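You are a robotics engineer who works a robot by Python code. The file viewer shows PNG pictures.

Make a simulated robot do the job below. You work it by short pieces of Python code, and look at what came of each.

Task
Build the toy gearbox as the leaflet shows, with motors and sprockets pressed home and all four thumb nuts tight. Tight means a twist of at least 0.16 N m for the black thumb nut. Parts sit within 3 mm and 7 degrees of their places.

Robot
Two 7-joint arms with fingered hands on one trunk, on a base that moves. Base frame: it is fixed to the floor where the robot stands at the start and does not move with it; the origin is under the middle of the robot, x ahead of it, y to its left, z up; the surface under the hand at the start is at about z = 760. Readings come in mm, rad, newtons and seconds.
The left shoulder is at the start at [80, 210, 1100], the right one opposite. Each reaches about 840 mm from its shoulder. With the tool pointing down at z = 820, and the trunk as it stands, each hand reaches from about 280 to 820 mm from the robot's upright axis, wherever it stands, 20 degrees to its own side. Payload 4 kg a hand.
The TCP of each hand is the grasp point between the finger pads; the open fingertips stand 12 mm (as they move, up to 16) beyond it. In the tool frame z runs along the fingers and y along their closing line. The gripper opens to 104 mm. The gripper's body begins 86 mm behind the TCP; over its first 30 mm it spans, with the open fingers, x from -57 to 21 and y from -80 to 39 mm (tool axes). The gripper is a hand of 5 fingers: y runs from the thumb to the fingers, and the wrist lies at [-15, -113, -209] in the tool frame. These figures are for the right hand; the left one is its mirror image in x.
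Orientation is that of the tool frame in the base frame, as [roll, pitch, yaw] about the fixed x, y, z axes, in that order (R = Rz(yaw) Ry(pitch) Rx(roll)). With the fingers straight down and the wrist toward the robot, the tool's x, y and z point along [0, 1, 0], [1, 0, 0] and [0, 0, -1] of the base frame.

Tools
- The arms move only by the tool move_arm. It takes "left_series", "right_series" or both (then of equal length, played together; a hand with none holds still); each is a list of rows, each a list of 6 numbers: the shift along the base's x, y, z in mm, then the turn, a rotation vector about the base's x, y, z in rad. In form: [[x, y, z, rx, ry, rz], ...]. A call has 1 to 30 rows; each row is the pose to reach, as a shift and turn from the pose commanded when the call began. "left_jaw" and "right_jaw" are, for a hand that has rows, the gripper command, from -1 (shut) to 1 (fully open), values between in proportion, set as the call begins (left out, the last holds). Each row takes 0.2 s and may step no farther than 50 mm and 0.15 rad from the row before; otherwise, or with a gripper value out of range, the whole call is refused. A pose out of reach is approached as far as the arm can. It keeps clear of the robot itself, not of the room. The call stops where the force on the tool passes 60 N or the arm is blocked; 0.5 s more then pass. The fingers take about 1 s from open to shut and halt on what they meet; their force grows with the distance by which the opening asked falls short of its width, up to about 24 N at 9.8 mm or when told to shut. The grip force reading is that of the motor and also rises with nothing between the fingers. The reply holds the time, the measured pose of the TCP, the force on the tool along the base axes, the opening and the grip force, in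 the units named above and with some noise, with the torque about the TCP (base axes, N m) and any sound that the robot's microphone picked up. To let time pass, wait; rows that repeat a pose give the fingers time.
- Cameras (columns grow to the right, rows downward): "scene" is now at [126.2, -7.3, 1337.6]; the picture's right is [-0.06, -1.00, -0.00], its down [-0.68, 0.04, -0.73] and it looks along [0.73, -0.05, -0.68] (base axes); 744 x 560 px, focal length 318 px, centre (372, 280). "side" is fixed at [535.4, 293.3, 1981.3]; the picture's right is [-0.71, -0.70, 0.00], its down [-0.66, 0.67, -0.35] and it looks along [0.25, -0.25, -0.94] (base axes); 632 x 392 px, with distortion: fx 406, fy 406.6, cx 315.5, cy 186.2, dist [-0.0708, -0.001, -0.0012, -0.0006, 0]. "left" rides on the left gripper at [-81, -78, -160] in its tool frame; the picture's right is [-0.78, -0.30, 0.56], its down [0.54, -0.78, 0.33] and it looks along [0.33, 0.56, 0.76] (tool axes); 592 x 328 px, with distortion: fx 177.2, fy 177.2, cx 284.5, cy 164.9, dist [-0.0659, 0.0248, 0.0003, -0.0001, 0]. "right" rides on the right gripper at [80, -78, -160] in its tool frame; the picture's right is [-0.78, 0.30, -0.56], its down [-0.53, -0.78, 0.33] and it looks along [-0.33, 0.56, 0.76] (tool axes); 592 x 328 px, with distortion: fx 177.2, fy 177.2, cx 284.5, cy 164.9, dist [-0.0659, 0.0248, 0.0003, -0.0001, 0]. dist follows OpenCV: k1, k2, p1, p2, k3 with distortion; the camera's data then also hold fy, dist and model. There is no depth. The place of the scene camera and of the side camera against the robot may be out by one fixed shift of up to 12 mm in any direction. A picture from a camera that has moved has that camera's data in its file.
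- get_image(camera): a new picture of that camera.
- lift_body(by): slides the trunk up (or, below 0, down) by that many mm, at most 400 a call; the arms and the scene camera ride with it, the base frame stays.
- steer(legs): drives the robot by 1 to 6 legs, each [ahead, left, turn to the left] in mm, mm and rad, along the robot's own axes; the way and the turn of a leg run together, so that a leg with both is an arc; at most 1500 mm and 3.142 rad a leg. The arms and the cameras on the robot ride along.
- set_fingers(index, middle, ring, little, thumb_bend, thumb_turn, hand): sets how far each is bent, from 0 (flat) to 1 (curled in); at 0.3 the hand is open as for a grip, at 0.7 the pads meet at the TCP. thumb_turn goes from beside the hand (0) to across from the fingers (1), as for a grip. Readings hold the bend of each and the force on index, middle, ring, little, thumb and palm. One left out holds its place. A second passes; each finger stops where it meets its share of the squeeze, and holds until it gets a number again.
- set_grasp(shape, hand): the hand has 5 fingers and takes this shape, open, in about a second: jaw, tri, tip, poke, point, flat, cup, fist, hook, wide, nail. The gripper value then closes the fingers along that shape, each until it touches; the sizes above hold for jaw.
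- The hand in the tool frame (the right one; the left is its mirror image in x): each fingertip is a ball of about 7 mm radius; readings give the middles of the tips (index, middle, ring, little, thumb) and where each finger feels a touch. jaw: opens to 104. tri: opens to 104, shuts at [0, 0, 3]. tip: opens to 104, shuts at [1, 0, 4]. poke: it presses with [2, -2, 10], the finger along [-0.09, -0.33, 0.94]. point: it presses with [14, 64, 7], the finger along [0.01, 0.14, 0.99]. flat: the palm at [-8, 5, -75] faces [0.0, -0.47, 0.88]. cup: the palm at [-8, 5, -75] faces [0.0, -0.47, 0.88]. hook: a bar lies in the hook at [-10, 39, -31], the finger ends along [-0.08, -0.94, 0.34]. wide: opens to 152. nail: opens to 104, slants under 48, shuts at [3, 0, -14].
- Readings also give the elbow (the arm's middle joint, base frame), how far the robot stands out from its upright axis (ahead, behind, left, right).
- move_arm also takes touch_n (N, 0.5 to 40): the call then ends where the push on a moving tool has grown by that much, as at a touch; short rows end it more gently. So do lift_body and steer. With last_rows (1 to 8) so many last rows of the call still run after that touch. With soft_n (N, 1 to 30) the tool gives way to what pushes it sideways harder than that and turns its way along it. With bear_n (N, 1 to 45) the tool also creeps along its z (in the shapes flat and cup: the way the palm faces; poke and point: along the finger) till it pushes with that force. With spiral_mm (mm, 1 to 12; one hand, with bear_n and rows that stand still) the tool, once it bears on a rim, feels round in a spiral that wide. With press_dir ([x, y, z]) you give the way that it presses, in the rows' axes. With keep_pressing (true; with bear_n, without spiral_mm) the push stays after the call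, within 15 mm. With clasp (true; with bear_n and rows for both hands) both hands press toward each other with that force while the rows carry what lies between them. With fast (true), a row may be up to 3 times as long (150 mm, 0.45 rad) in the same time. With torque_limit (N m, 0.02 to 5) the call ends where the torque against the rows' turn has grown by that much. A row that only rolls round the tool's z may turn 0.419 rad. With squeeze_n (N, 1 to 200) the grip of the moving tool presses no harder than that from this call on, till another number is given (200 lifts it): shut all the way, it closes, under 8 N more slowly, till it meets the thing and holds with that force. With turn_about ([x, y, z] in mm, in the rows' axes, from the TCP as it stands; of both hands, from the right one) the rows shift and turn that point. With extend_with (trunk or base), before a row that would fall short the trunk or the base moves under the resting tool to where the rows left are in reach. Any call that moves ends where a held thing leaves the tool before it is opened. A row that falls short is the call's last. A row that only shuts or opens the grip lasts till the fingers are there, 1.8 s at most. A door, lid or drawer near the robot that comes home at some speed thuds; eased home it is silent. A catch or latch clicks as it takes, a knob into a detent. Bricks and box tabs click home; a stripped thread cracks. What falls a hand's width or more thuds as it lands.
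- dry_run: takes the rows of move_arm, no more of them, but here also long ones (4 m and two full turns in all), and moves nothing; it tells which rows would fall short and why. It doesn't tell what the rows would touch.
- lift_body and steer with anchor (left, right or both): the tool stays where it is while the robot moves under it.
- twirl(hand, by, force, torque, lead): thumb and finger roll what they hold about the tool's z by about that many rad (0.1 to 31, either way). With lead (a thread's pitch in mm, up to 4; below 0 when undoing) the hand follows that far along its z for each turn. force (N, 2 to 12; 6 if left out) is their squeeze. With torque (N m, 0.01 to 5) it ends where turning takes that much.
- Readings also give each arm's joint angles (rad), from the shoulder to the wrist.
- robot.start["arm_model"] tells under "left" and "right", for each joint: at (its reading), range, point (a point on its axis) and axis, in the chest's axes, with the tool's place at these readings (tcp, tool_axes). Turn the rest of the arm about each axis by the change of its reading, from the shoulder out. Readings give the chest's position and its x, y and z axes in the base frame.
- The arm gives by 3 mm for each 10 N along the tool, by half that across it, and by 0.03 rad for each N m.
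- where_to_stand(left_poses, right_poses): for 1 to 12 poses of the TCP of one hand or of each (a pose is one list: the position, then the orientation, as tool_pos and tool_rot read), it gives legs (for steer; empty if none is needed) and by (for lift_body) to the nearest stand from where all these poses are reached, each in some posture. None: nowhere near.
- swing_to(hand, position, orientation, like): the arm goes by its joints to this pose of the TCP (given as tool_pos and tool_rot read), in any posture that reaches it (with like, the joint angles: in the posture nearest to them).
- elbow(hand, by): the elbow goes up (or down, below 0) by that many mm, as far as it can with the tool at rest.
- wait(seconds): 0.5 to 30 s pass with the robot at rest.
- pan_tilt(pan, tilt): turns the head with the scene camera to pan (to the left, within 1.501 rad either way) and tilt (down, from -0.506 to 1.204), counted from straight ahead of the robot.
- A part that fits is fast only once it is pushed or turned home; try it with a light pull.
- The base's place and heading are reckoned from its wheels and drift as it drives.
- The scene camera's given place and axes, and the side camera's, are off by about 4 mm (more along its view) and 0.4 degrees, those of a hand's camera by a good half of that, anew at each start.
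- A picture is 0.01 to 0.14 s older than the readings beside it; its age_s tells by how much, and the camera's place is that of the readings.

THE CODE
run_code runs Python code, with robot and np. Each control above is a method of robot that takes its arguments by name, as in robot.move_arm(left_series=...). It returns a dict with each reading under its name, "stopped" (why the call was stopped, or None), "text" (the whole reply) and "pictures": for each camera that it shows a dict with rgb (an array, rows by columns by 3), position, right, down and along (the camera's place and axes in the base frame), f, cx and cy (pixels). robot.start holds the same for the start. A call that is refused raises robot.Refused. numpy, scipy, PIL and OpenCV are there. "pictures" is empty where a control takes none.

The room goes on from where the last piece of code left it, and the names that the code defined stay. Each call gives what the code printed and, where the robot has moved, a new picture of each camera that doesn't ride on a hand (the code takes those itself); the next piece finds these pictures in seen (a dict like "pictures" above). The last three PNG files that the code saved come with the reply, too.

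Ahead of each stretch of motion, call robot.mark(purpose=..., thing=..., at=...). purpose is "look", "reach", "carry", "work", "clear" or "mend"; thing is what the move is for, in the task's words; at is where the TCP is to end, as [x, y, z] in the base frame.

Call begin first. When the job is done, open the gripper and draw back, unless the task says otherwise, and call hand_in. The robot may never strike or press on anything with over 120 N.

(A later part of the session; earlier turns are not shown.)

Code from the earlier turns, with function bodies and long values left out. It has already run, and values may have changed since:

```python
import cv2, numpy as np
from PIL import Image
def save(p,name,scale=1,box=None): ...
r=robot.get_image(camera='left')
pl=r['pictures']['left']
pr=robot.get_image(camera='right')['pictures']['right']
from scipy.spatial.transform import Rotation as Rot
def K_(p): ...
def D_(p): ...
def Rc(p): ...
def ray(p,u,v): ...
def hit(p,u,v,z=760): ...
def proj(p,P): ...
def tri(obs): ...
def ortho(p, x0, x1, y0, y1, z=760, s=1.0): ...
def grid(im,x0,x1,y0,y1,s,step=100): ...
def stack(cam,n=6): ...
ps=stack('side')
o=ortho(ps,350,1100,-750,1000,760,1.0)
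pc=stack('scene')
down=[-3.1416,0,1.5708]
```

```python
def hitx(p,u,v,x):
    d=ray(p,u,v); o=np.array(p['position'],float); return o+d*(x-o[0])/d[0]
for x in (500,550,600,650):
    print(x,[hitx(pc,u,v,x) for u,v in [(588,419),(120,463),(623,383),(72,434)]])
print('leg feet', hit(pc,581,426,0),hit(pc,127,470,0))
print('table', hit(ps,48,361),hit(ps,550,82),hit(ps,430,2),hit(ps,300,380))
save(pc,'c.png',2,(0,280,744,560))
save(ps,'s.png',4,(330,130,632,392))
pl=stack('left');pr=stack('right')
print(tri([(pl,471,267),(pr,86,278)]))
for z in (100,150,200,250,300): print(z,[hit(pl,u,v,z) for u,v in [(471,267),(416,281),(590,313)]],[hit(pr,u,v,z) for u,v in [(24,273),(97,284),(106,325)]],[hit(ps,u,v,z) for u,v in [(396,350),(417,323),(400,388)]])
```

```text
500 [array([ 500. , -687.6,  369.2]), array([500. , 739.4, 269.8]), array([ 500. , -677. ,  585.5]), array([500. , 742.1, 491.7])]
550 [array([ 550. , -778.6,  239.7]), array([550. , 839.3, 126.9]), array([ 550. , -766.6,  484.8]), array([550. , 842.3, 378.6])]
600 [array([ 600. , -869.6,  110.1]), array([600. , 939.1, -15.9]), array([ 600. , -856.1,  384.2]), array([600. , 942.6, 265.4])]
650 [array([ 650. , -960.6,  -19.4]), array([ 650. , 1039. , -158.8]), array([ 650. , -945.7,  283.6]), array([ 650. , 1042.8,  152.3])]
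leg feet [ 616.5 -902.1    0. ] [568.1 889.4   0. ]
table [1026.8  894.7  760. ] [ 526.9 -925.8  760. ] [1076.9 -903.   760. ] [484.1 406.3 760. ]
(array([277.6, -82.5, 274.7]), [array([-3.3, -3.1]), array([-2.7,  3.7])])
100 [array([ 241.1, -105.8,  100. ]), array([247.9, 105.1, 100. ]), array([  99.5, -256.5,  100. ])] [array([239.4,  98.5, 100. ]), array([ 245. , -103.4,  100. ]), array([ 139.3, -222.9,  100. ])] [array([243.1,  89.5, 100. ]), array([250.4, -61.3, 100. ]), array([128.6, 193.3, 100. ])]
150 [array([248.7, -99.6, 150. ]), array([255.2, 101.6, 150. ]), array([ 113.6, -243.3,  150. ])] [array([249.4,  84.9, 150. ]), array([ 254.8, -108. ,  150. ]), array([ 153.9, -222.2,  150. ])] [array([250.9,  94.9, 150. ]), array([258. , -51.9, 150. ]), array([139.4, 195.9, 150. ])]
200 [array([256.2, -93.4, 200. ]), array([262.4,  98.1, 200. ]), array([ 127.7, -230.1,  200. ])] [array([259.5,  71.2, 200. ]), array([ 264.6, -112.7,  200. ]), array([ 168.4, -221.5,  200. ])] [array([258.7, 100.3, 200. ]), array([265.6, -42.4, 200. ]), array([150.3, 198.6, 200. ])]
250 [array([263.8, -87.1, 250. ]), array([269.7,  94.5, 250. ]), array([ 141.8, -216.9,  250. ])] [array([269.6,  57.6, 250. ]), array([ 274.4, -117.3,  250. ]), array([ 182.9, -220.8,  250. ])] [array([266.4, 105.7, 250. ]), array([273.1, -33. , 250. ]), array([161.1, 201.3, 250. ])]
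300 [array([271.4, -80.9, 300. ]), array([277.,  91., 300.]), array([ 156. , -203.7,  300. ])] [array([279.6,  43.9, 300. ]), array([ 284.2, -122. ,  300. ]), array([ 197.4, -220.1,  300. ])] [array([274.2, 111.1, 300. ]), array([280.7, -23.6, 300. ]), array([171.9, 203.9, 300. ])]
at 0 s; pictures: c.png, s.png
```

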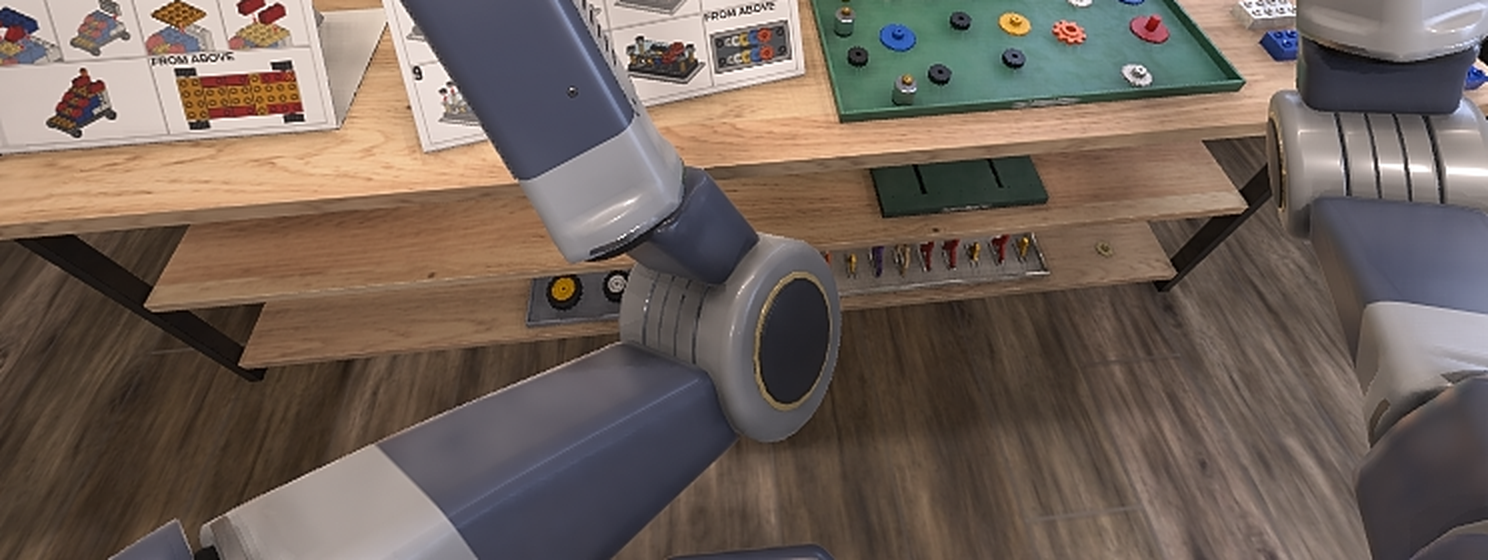

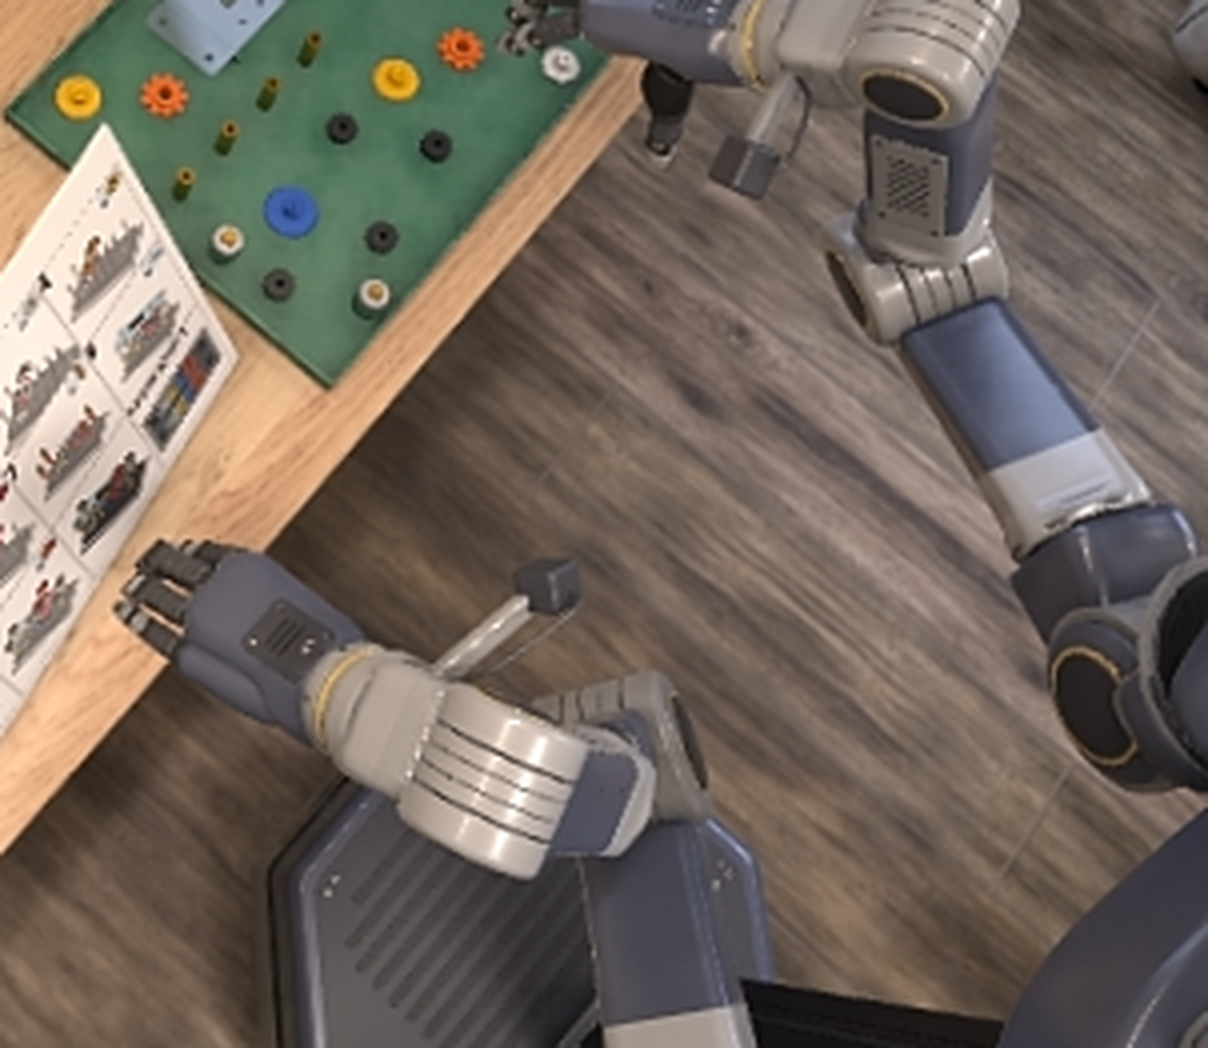

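```python
from scipy.optimize import least_squares
AM=robot.start['arm_model']
def rv(v): return Rot.from_rotvec(v).as_matrix()
def rodr(a,t):
    Kx=np.array([[0,-a[2],a[1]],[a[2],0,-a[0]],[-a[1],a[0],0]]); return np.eye(3)+np.sin(t)*Kx+(1-np.cos(t))*Kx@Kx
AMn={h:dict(at=np.array(AM[h]['at']),pt=np.array(AM[h]['point']),ax=np.array(AM[h]['axis'])/np.linalg.norm(AM[h]['axis'],axis=1)[:,None],tcp=np.array(AM[h]['tcp']),T=np.array(AM[h]['tool_axes']).T,rng=np.array(AM[h]['range'])) for h in AM}
def fk(h,q,full=False):
    m=AMn[h];R=np.eye(3);t=np.zeros(3);pts=[];axs=[]
    for i in range(7):
        pts.append(R@m['pt'][i]+t);axs.append(R@m['ax'][i])
        Ri=rodr(m['ax'][i],q[i]-m['at'][i]); ti=m['pt'][i]-Ri@m['pt'][i]
        t=R@ti+t;R=R@Ri
    if full: return R@m['tcp']+t,R@m['T'],np.array(pts),np.array(axs)
    return R@m['tcp']+t,R@m['T'],np.array(pts)
def Rz(a): return np.array([[np.cos(a),-np.sin(a),0],[np.sin(a),np.cos(a),0],[0,0,1.]])
RD=np.array([[0,1,0],[1,0,0],[0,0,-1.]]).T
def Rdown(yaw): return Rz(yaw)@RD
def eul(R): return Rot.from_matrix(R).as_euler('xyz')
def Reul(e): return Rot.from_euler('xyz',e).as_matrix()
print(fk('right',AMn['right']['at']))
# leaflets as point clouds (face) 
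def quad(a,b,c,d,n=25,m=12):
    a,b,c,d=map(np.array,(a,b,c,d)); return np.array([(a*(1-s)+b*s)*(1-t)+(d*(1-s)+c*s)*t for s in np.linspace(0,1,n) for t in np.linspace(0,1,m)])
gTL=hit(ps,263,299.5,1024); print('gTL',gTL)
LEAF=np.vstack([quad(gTL,(760,-82,1024),(612,-111,762),(533,298,762),45,20),quad((705,826,1027),(715,406,1027),(571,411,760),(560,830,760),45,20)])
def segd(P,a,b):
    v=b-a;t=np.clip((P-a)@v/(v@v),0,1);return np.linalg.norm(P-a-t[:,None]*v,axis=1).min()
def armpts(h,q,stand,zc):
    p,R,pts=fk(h,q);Rs=Rz(stand[2]);o=np.array([stand[0],stand[1],zc])
    W=lambda x:Rs@x+o
    cam=p+R@np.array([80 if h=='right' else -80,-78,-160])
    return dict(S=W(pts[1]),E=W(pts[3]),W=W(pts[5]),H=W(p+R@np.array([-15 if h=='right' else 15,-15,-80])),C=W(cam),P=W(p))
def clear_(a,O=None):
    O=LEAF if O is None else O
    return dict(up=segd(O,a['S'],a['E'])-55,fore=segd(O,a['E'],a['W'])-48,wr=np.linalg.norm(O-a['W'],axis=1).min()-65,hand=segd(O,a['W'],a['H'])-45,cam=np.linalg.norm(O-a['C'],axis=1).min()-30)
def ik(h,P,R,stand,zc,ez=None,q0=None):
    Rs=Rz(stand[2]);o=np.array([stand[0],stand[1],zc]);Pl=Rs.T@(np.array(P)-o);Rl=Rs.T@R
    m=AMn[h]
    if q0 is None: q0=np.array([0.3,1.2,-1.0,1.0,1.0,-1.0,0.2])*(np.array([1,1,1,1,1,1,1]) if h=='right' else np.array([-1,1,-1,1,-1,1,-1]))
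    def f(q):
        p,Rr,pts=fk(h,q)
        r=np.r_[p-Pl,Rot.from_matrix(Rr@Rl.T).as_rotvec()*300]
        return np.r_[r,0.05*(pts[3][2]+zc-ez)] if ez is not None else np.r_[r,0.5*(q-q0)]
    s=least_squares(f,np.clip(q0,m['rng'][:,0]+.021,m['rng'][:,1]-.021),bounds=(m['rng'][:,0]+.02,m['rng'][:,1]-.02))
    return s.x,np.linalg.norm(s.fun[:6])
np.set_printoptions(precision=2,suppress=True,linewidth=200)
for h,stand,yaws in [('right',(270,600,0),(0,0.5,-0.5)),('right',(270,450,0),(0,0.5,1.0)),('right',(270,400,0.785),(0.3,0.8,1.2)),('right',(270,200,0.785),(0.5,0.8,1.2))]:
  for zc in (1250,1330):
    for yaw in yaws:
      out=[]
      for P in [(905,560,795),(955,560,795),(900,415,815),(965,590,815)]:
        q,e=ik(h,P,Rdown(yaw),stand,zc,ez=zc-110)
        a=armpts(h,q,stand,zc);c=clear_(a)
        out.append(f"e{e:.0f} c{min(c.values()):.0f}{min(c,key=c.get)} ez{a['E'][2]:.0f} j6{q[5]:.1f}")
      print(h,stand,zc,yaw,out)
```

```text
(array([ 536.1, -285.6,  -35.1]), array([[ 0.,  1.,  0.],
       [ 1.,  0., -0.],
       [-0.,  0., -1.]]), array([[  76.7, -208.7,   70.6],
       [  76.9, -208.7,    0.6],
       [ 148.4, -258.3,  -22.3],
       [ 306.7, -378.5,  -93.1],
       [ 332.7, -346.1,   -4.3],
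       [ 421.6, -300.5,  173.6],
       [ 464. , -300.6,  117.8]]))
gTL [ 677.2  320.9 1024. ]
right (270, 600, 0) 1250 0 ['e0 c-17fore ez1140 j6-0.7', 'e0 c1fore ez1140 j6-0.6', 'e0 c5fore ez1140 j6-0.7', 'e0 c13fore ez1140 j6-0.7']
right (270, 600, 0) 1250 0.5 ['e0 c-11fore ez1140 j6-0.5', 'e0 c6fore ez1140 j6-0.5', 'e0 c5fore ez1140 j6-0.5', 'e0 c17fore ez1140 j6-0.5']
right (270, 600, 0) 1250 -0.5 ['e0 c-13fore ez1140 j6-1.0', 'e0 c1fore ez1140 j6-0.9', 'e0 c-11fore ez1140 j6-1.0', 'e8 c11fore ez1140 j6-0.9']
right (270, 600, 0) 1330 0 ['e0 c1fore ez1220 j6-0.4', 'e13 c11fore ez1189 j6-0.4', 'e0 c7wr ez1220 j6-0.4', 'e18 c28fore ez1200 j6-0.4']
right (270, 600, 0) 1330 0.5 ['e0 c12fore ez1220 j6-0.2', 'e18 c18fore ez1189 j6-0.4', 'e0 c40fore ez1220 j6-0.3', 'e22 c35fore ez1201 j6-0.4']
right (270, 600, 0) 1330 -0.5 ['e0 c-4fore ez1197 j6-0.7', 'e31 c11fore ez1193 j6-0.7', 'e0 c8fore ez1220 j6-0.8', 'e39 c27fore ez1204 j6-0.7']
right (270, 450, 0) 1250 0 ['e0 c-21fore ez1140 j6-0.7', 'e28 c-10fore ez1141 j6-0.6', 'e0 c7wr ez1140 j6-0.8', 'e42 c1fore ez1141 j6-0.7']
right (270, 450, 0) 1250 0.5 ['e0 c-10fore ez1140 j6-0.5', 'e23 c-2fore ez1141 j6-0.5', 'e0 c12fore ez1140 j6-0.5', 'e35 c8fore ez1141 j6-0.5']
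right (270, 450, 0) 1250 1.0 ['e6 c1fore ez1140 j6-0.6', 'e43 c11fore ez1141 j6-0.6', 'e0 c21fore ez1140 j6-0.7', 'e53 c16fore ez1142 j6-0.6']
right (270, 450, 0) 1330 0 ['e28 c-19fore ez1192 j6-0.5', 'e62 c-0fore ez1198 j6-0.5', 'e0 c7wr ez1220 j6-0.5', 'e72 c15wr ez1209 j6-0.5']
right (270, 450, 0) 1330 0.5 ['e21 c-7fore ez1191 j6-0.3', 'e57 c9fore ez1197 j6-0.3', 'e0 c44fore ez1220 j6-0.2', 'e66 c24fore ez1208 j6-0.3']
right (270, 450, 0) 1330 1.0 ['e39 c8fore ez1188 j6-0.5', 'e75 c22fore ez1195 j6-0.5', 'e0 c50fore ez1198 j6-0.6', 'e83 c37fore ez1206 j6-0.5']
right (270, 400, 0.785) 1250 0.3 ['e0 c23fore ez1140 j6-0.8', 'e0 c49fore ez1140 j6-0.7', 'e0 c24fore ez1140 j6-0.8', 'e0 c57fore ez1140 j6-0.8']
right (270, 400, 0.785) 1250 0.8 ['e0 c46fore ez1140 j6-0.5', 'e0 c71up ez1140 j6-0.5', 'e0 c26fore ez1140 j6-0.5', 'e0 c74up ez1140 j6-0.5']
right (270, 400, 0.785) 1250 1.2 ['e0 c67up ez1140 j6-0.5', 'e0 c73up ez1140 j6-0.6', 'e0 c35fore ez1140 j6-0.6', 'e0 c76up ez1140 j6-0.6']
right (270, 400, 0.785) 1330 0.3 ['e0 c26wr ez1220 j6-0.6', 'e0 c67fore ez1220 j6-0.5', 'e0 c25wr ez1220 j6-0.6', 'e0 c79fore ez1220 j6-0.5']
right (270, 400, 0.785) 1330 0.8 ['e0 c57fore ez1220 j6-0.2', 'e0 c86fore ez1220 j6-0.1', 'e0 c60cam ez1220 j6-0.2', 'e0 c96fore ez1220 j6-0.2']
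right (270, 400, 0.785) 1330 1.2 ['e0 c82fore ez1220 j6-0.3', 'e0 c96fore ez1202 j6-0.5', 'e0 c73cam ez1220 j6-0.4', 'e0 c105fore ez1211 j6-0.5']
right (270, 200, 0.785) 1250 0.5 ['e0 c20fore ez1140 j6-0.7', 'e3 c29fore ez1140 j6-0.5', 'e0 c44wr ez1140 j6-0.8', 'e19 c33fore ez1141 j6-0.6']
right (270, 200, 0.785) 1250 0.8 ['e0 c42fore ez1140 j6-0.5', 'e4 c48fore ez1140 j6-0.5', 'e0 c51fore ez1140 j6-0.6', 'e19 c48fore ez1141 j6-0.5']
right (270, 200, 0.785) 1250 1.2 ['e0 c62fore ez1140 j6-0.5', 'e19 c62fore ez1140 j6-0.6', 'e0 c57fore ez1140 j6-0.5', 'e34 c63up ez1141 j6-0.6']
right (270, 200, 0.785) 1330 0.5 ['e10 c11fore ez1189 j6-0.4', 'e37 c35fore ez1194 j6-0.4', 'e0 c45wr ez1220 j6-0.5', 'e51 c48fore ez1206 j6-0.4']
right (270, 200, 0.785) 1330 0.8 ['e9 c26fore ez1189 j6-0.3', 'e38 c51fore ez1194 j6-0.3', 'e0 c60cam ez1220 j6-0.3', 'e51 c59fore ez1206 j6-0.3']
right (270, 200, 0.785) 1330 1.2 ['e22 c52fore ez1186 j6-0.5', 'e52 c75fore ez1191 j6-0.5', 'e0 c73cam ez1220 j6-0.3', 'e64 c73cam ez1204 j6-0.5']
at 0 s; pictures: none, as the robot has not moved
```

```python
from scipy.spatial.transform import Slerp
from scipy.interpolate import PchipInterpolator
ST=dict(robot.start)
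def upd(r):
    for k,v in r.items():
        if k not in('pictures',): ST[k]=v
    return r
def pose(h='right'): return np.array(ST[h+'_tool_pos'],float),Reul(ST[h+'_tool_rot'])
def brief(r,h='right'):
    upd(r)
    ks=['time','stopped']+[h+'_'+k for k in('tool_pos','tool_rot','force','wrist_torque','gripper_width','grip_force','finger forces','elbow','joint angles')]+['robot x, y, heading','chest position']
    print('; '.join(f"{k.replace(h+'_','')}={r[k]}" for k in ks if k in r))
    known=('time','left_','right_','trunk travel','robot x','stands out','chest','head pan')
    ex=[l for l in r['text'].split('\n') if l and not l.startswith(known)]
    if ex: print('  >>',' | '.join(ex))
    return r
def mkpath(P0,R0,wps,step=40,rstep=0.12,blend=60,ease=True,nmin=2):
    """wps: list of (P,R or None). Rounded corners, eased ends. returns abs poses"""
    Ps=[np.array(P0,float)];Rs=[R0]
    for P,R in wps: Ps.append(np.array(P,float));Rs.append(R)
    # dense polyline with rounded corners
    pts=[Ps[0]];key=[0]
    for i in range(1,len(Ps)):
        if i<len(Ps)-1:
            a,b,c=Ps[i-1],Ps[i],Ps[i+1];la,lc=np.linalg.norm(b-a),np.linalg.norm(c-b)
            d1=min(blend,la*0.5);d2=min(blend,lc*0.5)
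            s=b+(a-b)*d1/max(la,1e-6);e=b+(c-b)*d2/max(lc,1e-6)
            for t in np.linspace(0,1,21)[1:]: pts.append(pts[key[-1]]*0+ (pts[-1] if False else 0)+0) if False else None
            st=pts[-1].copy()
            for t in np.linspace(0,1,21)[1:]: pts.append(st+(s-st)*t)
            for j,t in enumerate(np.linspace(0,1,21)[1:]):
                pts.append((1-t)**2*s+2*t*(1-t)*b+t*t*e)
                if j==9: key.append(len(pts)-1)
        else:
            st=pts[-1].copy()
            for t in np.linspace(0,1,21)[1:]: pts.append(st+(Ps[i]-st)*t)
            key.append(len(pts)-1)
    pts=np.array(pts);s=np.r_[0,np.cumsum(np.linalg.norm(np.diff(pts,axis=0),axis=1)+1e-3)]
    if Rs[-1] is None: Rs[-1]=[R for R in Rs if R is not None][-1]
    ks=[s[k] for k,R in zip(key,Rs) if R is not None];sl=Slerp(ks,Rot.from_matrix([R for R in Rs if R is not None]))
    rr=sl(np.clip(s,ks[0],ks[-1]));da=(rr[1:]*rr[:-1].inv()).magnitude()
    cost=np.r_[0,np.cumsum(np.maximum(np.diff(s)/step,da/rstep))]
    T=cost[-1];n=max(nmin,int(np.ceil(T+(2 if ease else 0))))
    if ease and n>=3:
        v=np.minimum(1,np.minimum((np.arange(n)+1)/2.5,(n-np.arange(n))/3.))
        while v.sum()<T: 
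            n+=1;v=np.minimum(1,np.minimum((np.arange(n)+1)/2.5,(n-np.arange(n))/3.))
    else: v=np.ones(n)
    c=np.cumsum(v)/v.sum()*T;ss=np.interp(c,cost,s)
    return [(np.array([np.interp(x,s,pts[:,i]) for i in range(3)]),sl(min(max(x,ks[0]),ks[-1])).as_matrix()) for x in ss]
def torows(P0,R0,poses): return [list(map(float,np.r_[P-P0,Rot.from_matrix(R@R0.T).as_rotvec()])) for P,R in poses]
def rows_to(h,wps,**k):
    P0,R0=pose(h);return torows(P0,R0,mkpath(P0,R0,wps,**k))
rows=rows_to('left',[((330,370,1020),Rdown(0.6))])
print(np.array(rows)); print(robot.dry_run(left_series=rows)['text'])
```

```text
[[  -7.35   12.73   -0.13    0.     -0.      0.03]
 [ -22.05   38.2    -0.4     0.     -0.      0.09]
 [ -40.43   70.02   -0.72    0.     -0.      0.16]
 [ -58.81  101.85   -1.05    0.     -0.      0.23]
 [ -77.19  133.68   -1.38    0.     -0.      0.31]
 [ -95.57  165.51   -1.71    0.     -0.      0.38]
 [-113.94  197.34   -2.04    0.     -0.      0.45]
 [-132.32  229.17   -2.37    0.     -0.      0.53]
 [-144.57  250.39   -2.59    0.     -0.      0.58]
 [-150.7   261.     -2.7     0.     -0.      0.6 ]]
every row is in reach
left fingertips at the last pose, as now bent (base frame): [[381.0, 399.0, 1017.0], [372.0, 414.0, 1016.0], [363.0, 428.0, 1020.0], [352.0, 439.0, 1039.0], [281.0, 338.0, 1018.0]]
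at 0 s; pictures: scene, side
```

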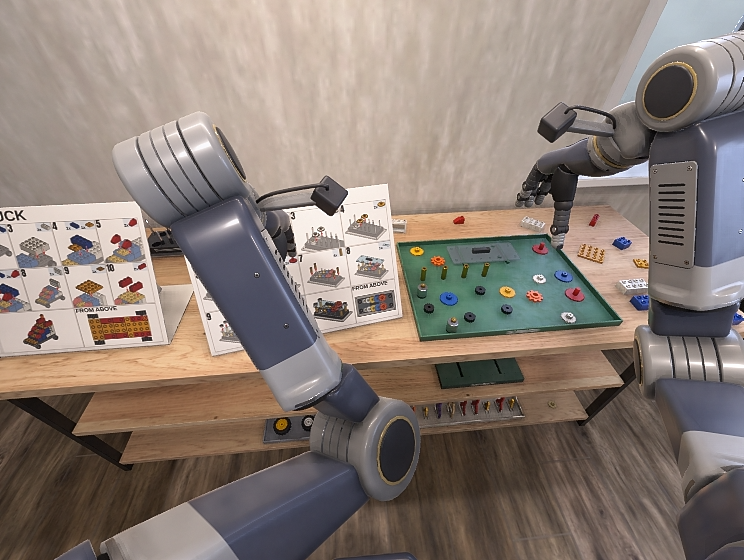

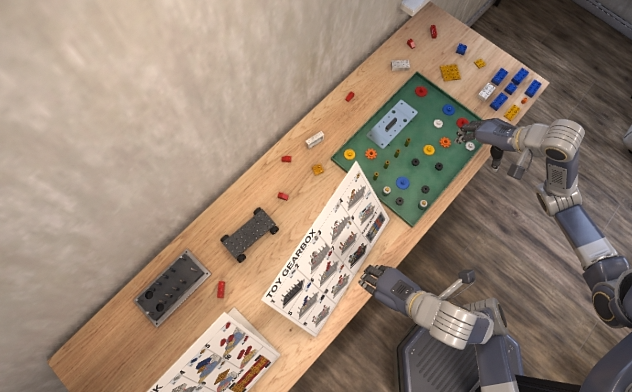

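```python
P0s=dict(pl=pl,pr=pr,pc=pc,ps=ps)
robot.mark(purpose='look',thing='leaflet',at=[330,370,1020])
r=brief(robot.move_arm(left_series=rows),'left'); print(r['text']); print(r['pictures'].keys())
pc=stack('scene',10); pl=stack('left',10)
def rect(p,tl,tr,br,bl,W=1260,H=891):
    tl,tr,br,bl=map(np.array,(tl,tr,br,bl))
    s,t=np.meshgrid(np.linspace(0,1,W),np.linspace(0,1,H))
    P=(tl*(1-s)[...,None]+tr*s[...,None])*(1-t)[...,None]+(bl*(1-s)[...,None]+br*s[...,None])*t[...,None]
    uv=proj(p,P.reshape(-1,3)).astype(np.float32)
    return cv2.remap(p['rgb'],uv[:,0].reshape(H,W),uv[:,1].reshape(H,W),cv2.INTER_LANCZOS4)
GL=(gTL,(760,-82,1024),(612,-111,762),(533,298,762))
save(rect(pc,*GL),'c.png'); save(pl,'l.png',2)
```

```text
time=2.4; stopped=None; tool_pos=[329.9, 371.3, 1019.5]; tool_rot=[3.139, -0.001, 2.17]; force=[-1.0, -0.1, 0.0]; wrist_torque=[0.02, 0.04, -0.02]; gripper_width=103.7; grip_force=0.1; finger forces=[0.0, 0.0, 0.0, 0.0, 0.1, 0.1]; elbow=[333.3, 51.0, 1149.1]; joint angles=[-0.518, 1.78, 0.96, 2.243, -1.517, -1.653, -1.155]; robot x, y, heading=[-3.4, 1.0, 0.002]; chest position=[3.6, -1.1, 1096.4]
  >> left joints allow a turn about the tool's z of: [0.349, -2.618]
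time: 2.4
left_tool_pos: [329.9, 371.3, 1019.5]
left_tool_rot: [3.139, -0.001, 2.17]
left_force: [-1.0, -0.1, 0.0]
left_wrist_torque: [0.02, 0.04, -0.02]
left_gripper_width: 103.7
left_grip_force: 0.1
left_shape: jaw
left_bend: [0.3, 0.3, 0.3, 0.3, 0.3, 0.97]
left_finger forces: [0.0, 0.0, 0.0, 0.0, 0.1, 0.1]
left_fingertips: [[-6.4, 57.7, 3.0], [11.0, 58.9, 3.8], [27.8, 59.2, -1.1], [42.9, 57.1, -18.7], [0.1, -59.0, 2.1]]
left_joint angles: [-0.518, 1.78, 0.96, 2.243, -1.517, -1.653, -1.155]
left_elbow: [333.3, 51.0, 1149.1]
right_tool_pos: [541.6, -287.8, 1061.1]
right_tool_rot: [-3.141, 0.0, 1.571]
right_force: [0.4, -0.3, 0.6]
right_wrist_torque: [-0.05, 0.01, -0.01]
right_gripper_width: 103.4
right_grip_force: 0.0
right_shape: jaw
right_bend: [0.3, 0.3, 0.3, 0.3, 0.3, 0.97]
right_finger forces: [0.1, 0.1, 0.1, 0.0, 0.0, 0.0]
right_fingertips: [[5.7, 58.3, 3.3], [-11.4, 59.3, 4.1], [-28.0, 59.3, -0.1], [-42.9, 56.2, -19.0], [-0.5, -59.1, 1.6]]
right_joint angles: [0.604, 1.321, -0.443, 1.56, 0.714, -2.019, 0.25]
right_elbow: [308.3, -380.5, 1005.4]
left joints allow a turn about the tool's z of: [0.349, -2.618]
trunk travel left (down, up): [-475.0, 365.0]
robot x, y, heading: [-3.4, 1.0, 0.002]
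stands out: [618.0, 270.0, 448.0, 450.0]
chest position: [3.6, -1.1, 1096.4]
chest axes: [[1.0, 0.0, -0.0026], [0.0, 1.0, 0.0005], [0.0026, -0.0005, 1.0]]
head pan, tilt: [-0.063, 0.749]
dict_keys([])
at 2 s; pictures: scene, side, c.png, l.png
```

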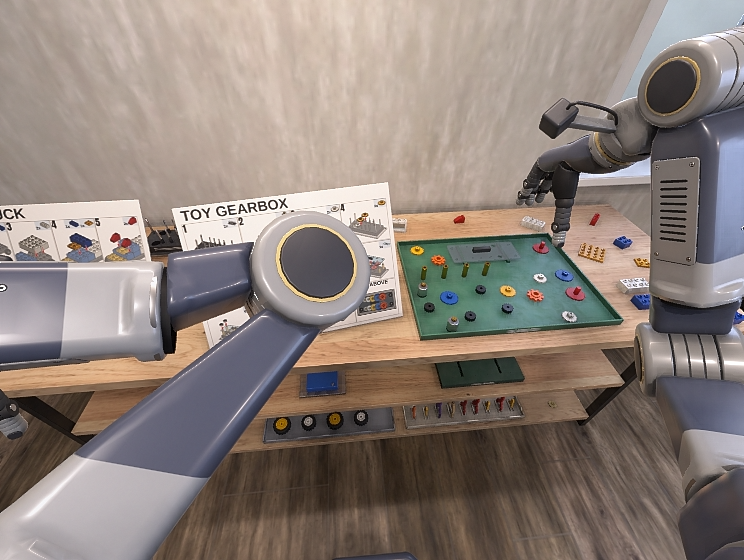

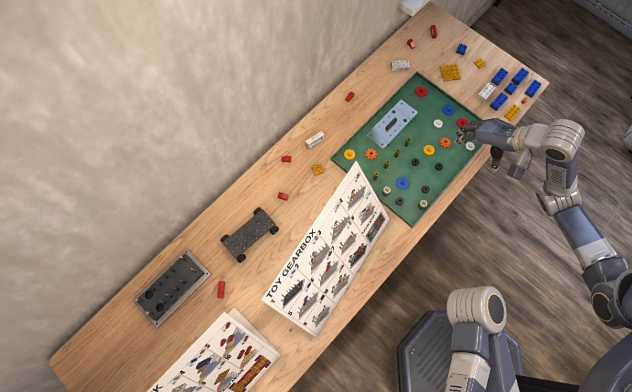

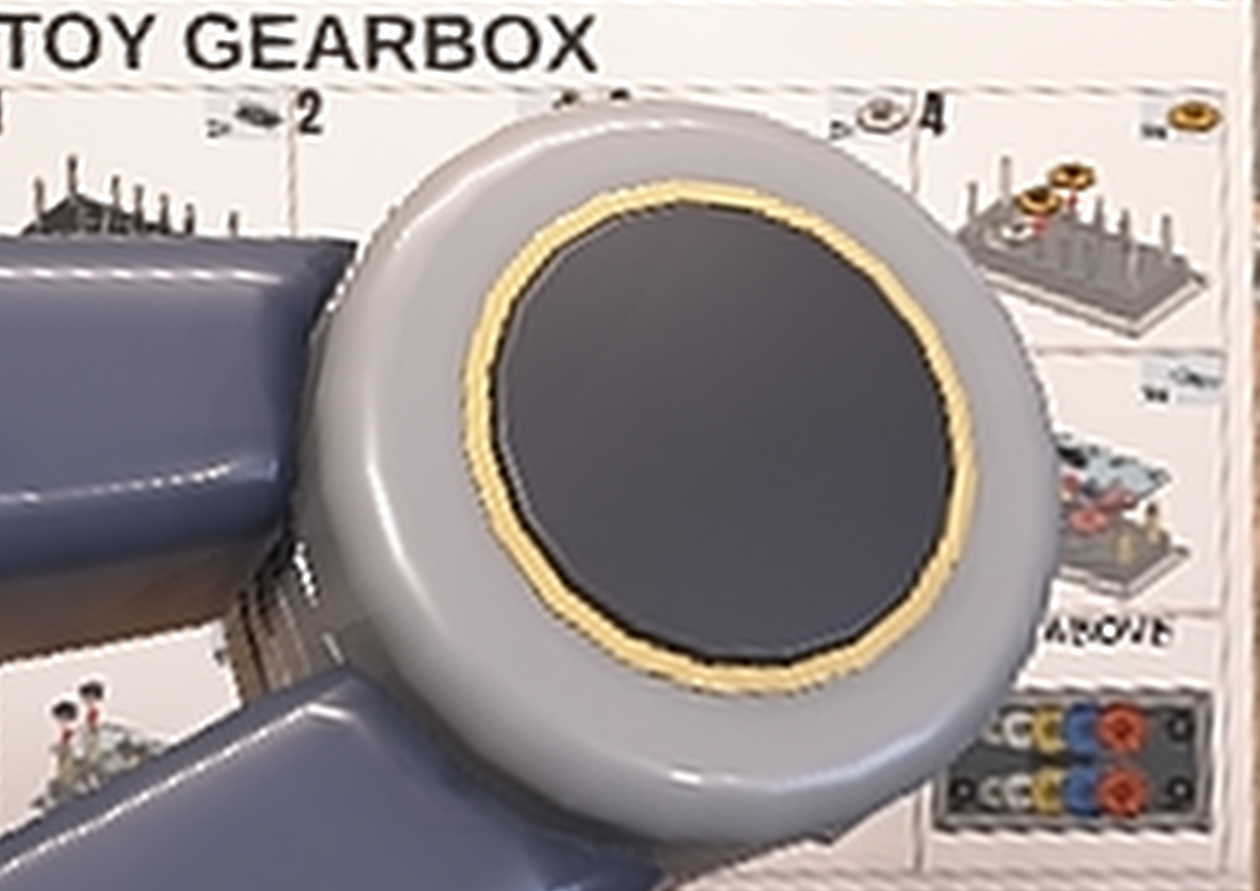

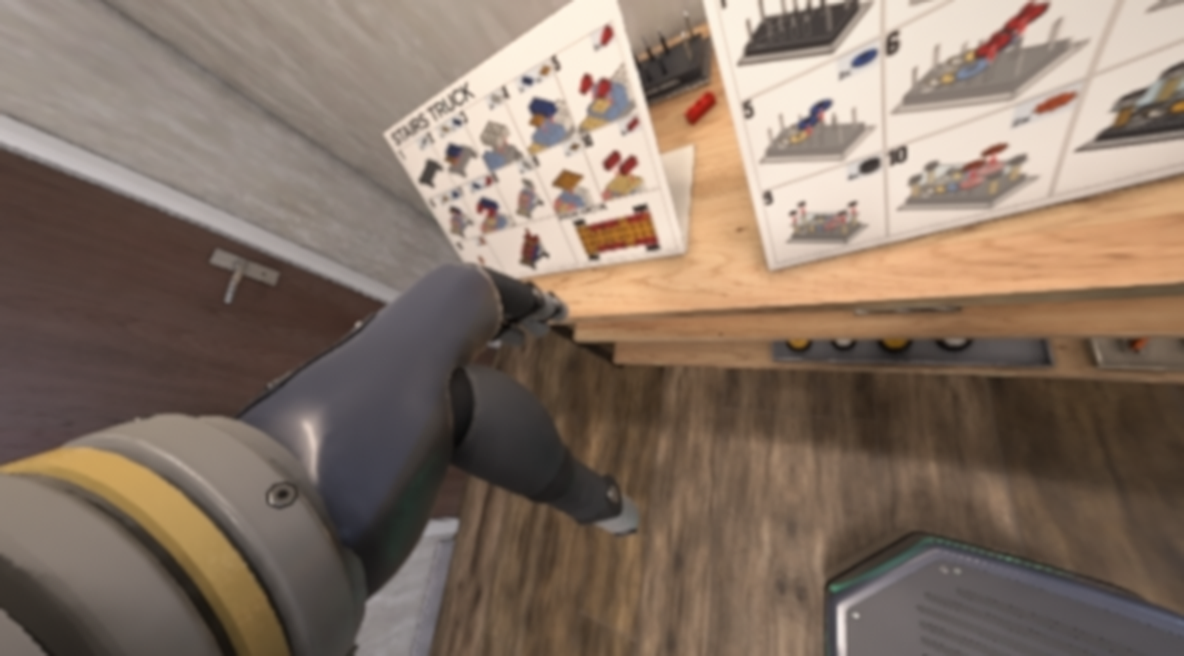

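```python
print('door/floor',hit(pl,230,259,0),hit(pl,216,325,0),hit(pl,240,185,0))
print('shelf',tri([(pl,307,182),(pc,120,462)]),tri([(pl,287,169),(pc,72,434)]))
for q in ([0.5,0.1,0,1.5,0,-0.3,0],[0.5,0.1,0,1.6,-0.8,-0.3,-0.4],[0.5,0.1,0,1.7,0,0.0,0],[0.5,0.0,0,1.7,-1.0,-0.3,0]):
    p,R,pts=fk('left',np.array(q));print(q,p+[3.6,-1,1096],eul(R),pts[3]+[3.6,-1,1096],pts[5]+[3.6,-1,1096],'y',R[:,1],'z',R[:,2])
print(fk('left',np.array(ST['left_joint angles']))[0]+ST['chest position'])
```

```text
door/floor [-155.01 1568.47    0.  ] [-656.36 1539.65    0.  ] [ 516.63 1693.95    0.  ]
shelf (array([593.08, 927.1 ,   3.8 ]), [array([ 0.3, -0.3]), array([-1. ,  0.7])]) (array([ 632.18, 1004.22,  190.66]), [array([-0.2,  0.1]), array([ 0.6, -0.3])])
[0.5, 0.1, 0, 1.5, 0, -0.3, 0] [550.86 449.1  728.49] [2.49 0.   2.07] [ 90.07 214.69 795.59] [352.62 358.18 824.98] y [0.69 0.38 0.61] z [ 0.54  0.29 -0.79]
[0.5, 0.1, 0, 1.6, -0.8, -0.3, -0.4] [506.54 528.97 808.99] [ 2.43 -1.18  2.09] [ 90.07 214.69 795.59] [348.72 356.1  854.64] y [ 0.96 -0.15  0.25] z [ 0.22  0.93 -0.29]
[0.5, 0.1, 0, 1.7, 0, 0.0, 0] [557.54 453.22 903.46] [1.99 0.   2.07] [ 90.07 214.69 795.59] [342.2  352.64 883.83] y [0.35 0.19 0.92] z [ 0.8   0.44 -0.4 ]
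[0.5, 0.0, 0, 1.7, -1.0, -0.3, 0] [479.04 516.97 815.09] [ 2.28 -0.98  2.27] [ 63.7  200.28 796.03] [322.34 341.69 855.07] y [ 0.9  -0.07  0.42] z [ 0.23  0.9  -0.36]
[ 327.6   371.2  1022.13]
at 2 s; pictures: none, as the robot has not moved
```

```python
q=np.array([0.95,0.1,0,1.5,-0.8,-0.3,-0.4]);p,R,pts=fk('left',q);P=p+ST['chest position'];print(P)
robot.mark(purpose='look',thing='leaflet',at=list(P))
r=brief(robot.swing_to(hand='left',position=list(map(float,P)),orientation=list(map(float,eul(R))),like=list(map(float,q))),'left')
pc=stack('scene',12)
save(pc,'c.png',6,(160,170,420,370))
```

```text
[324.81 680.94 757.11]
time=6.9; stopped=None; tool_pos=[325.1, 681.3, 757.1]; tool_rot=[2.694, -1.176, 2.29]; force=[-0.2, 0.4, 1.2]; wrist_torque=[0.01, -0.02, -0.01]; gripper_width=103.7; grip_force=0.0; finger forces=[0.0, 0.0, 0.0, 0.0, 0.0, 0.0]; elbow=[87.4, 215.9, 798.9]; joint angles=[0.836, 0.099, 0.129, 1.492, -0.799, -0.281, -0.41]; robot x, y, heading=[-3.4, 1.0, 0.002]; chest position=[3.7, -1.1, 1101.3]
at 7 s; pictures: scene, side, c.png
```

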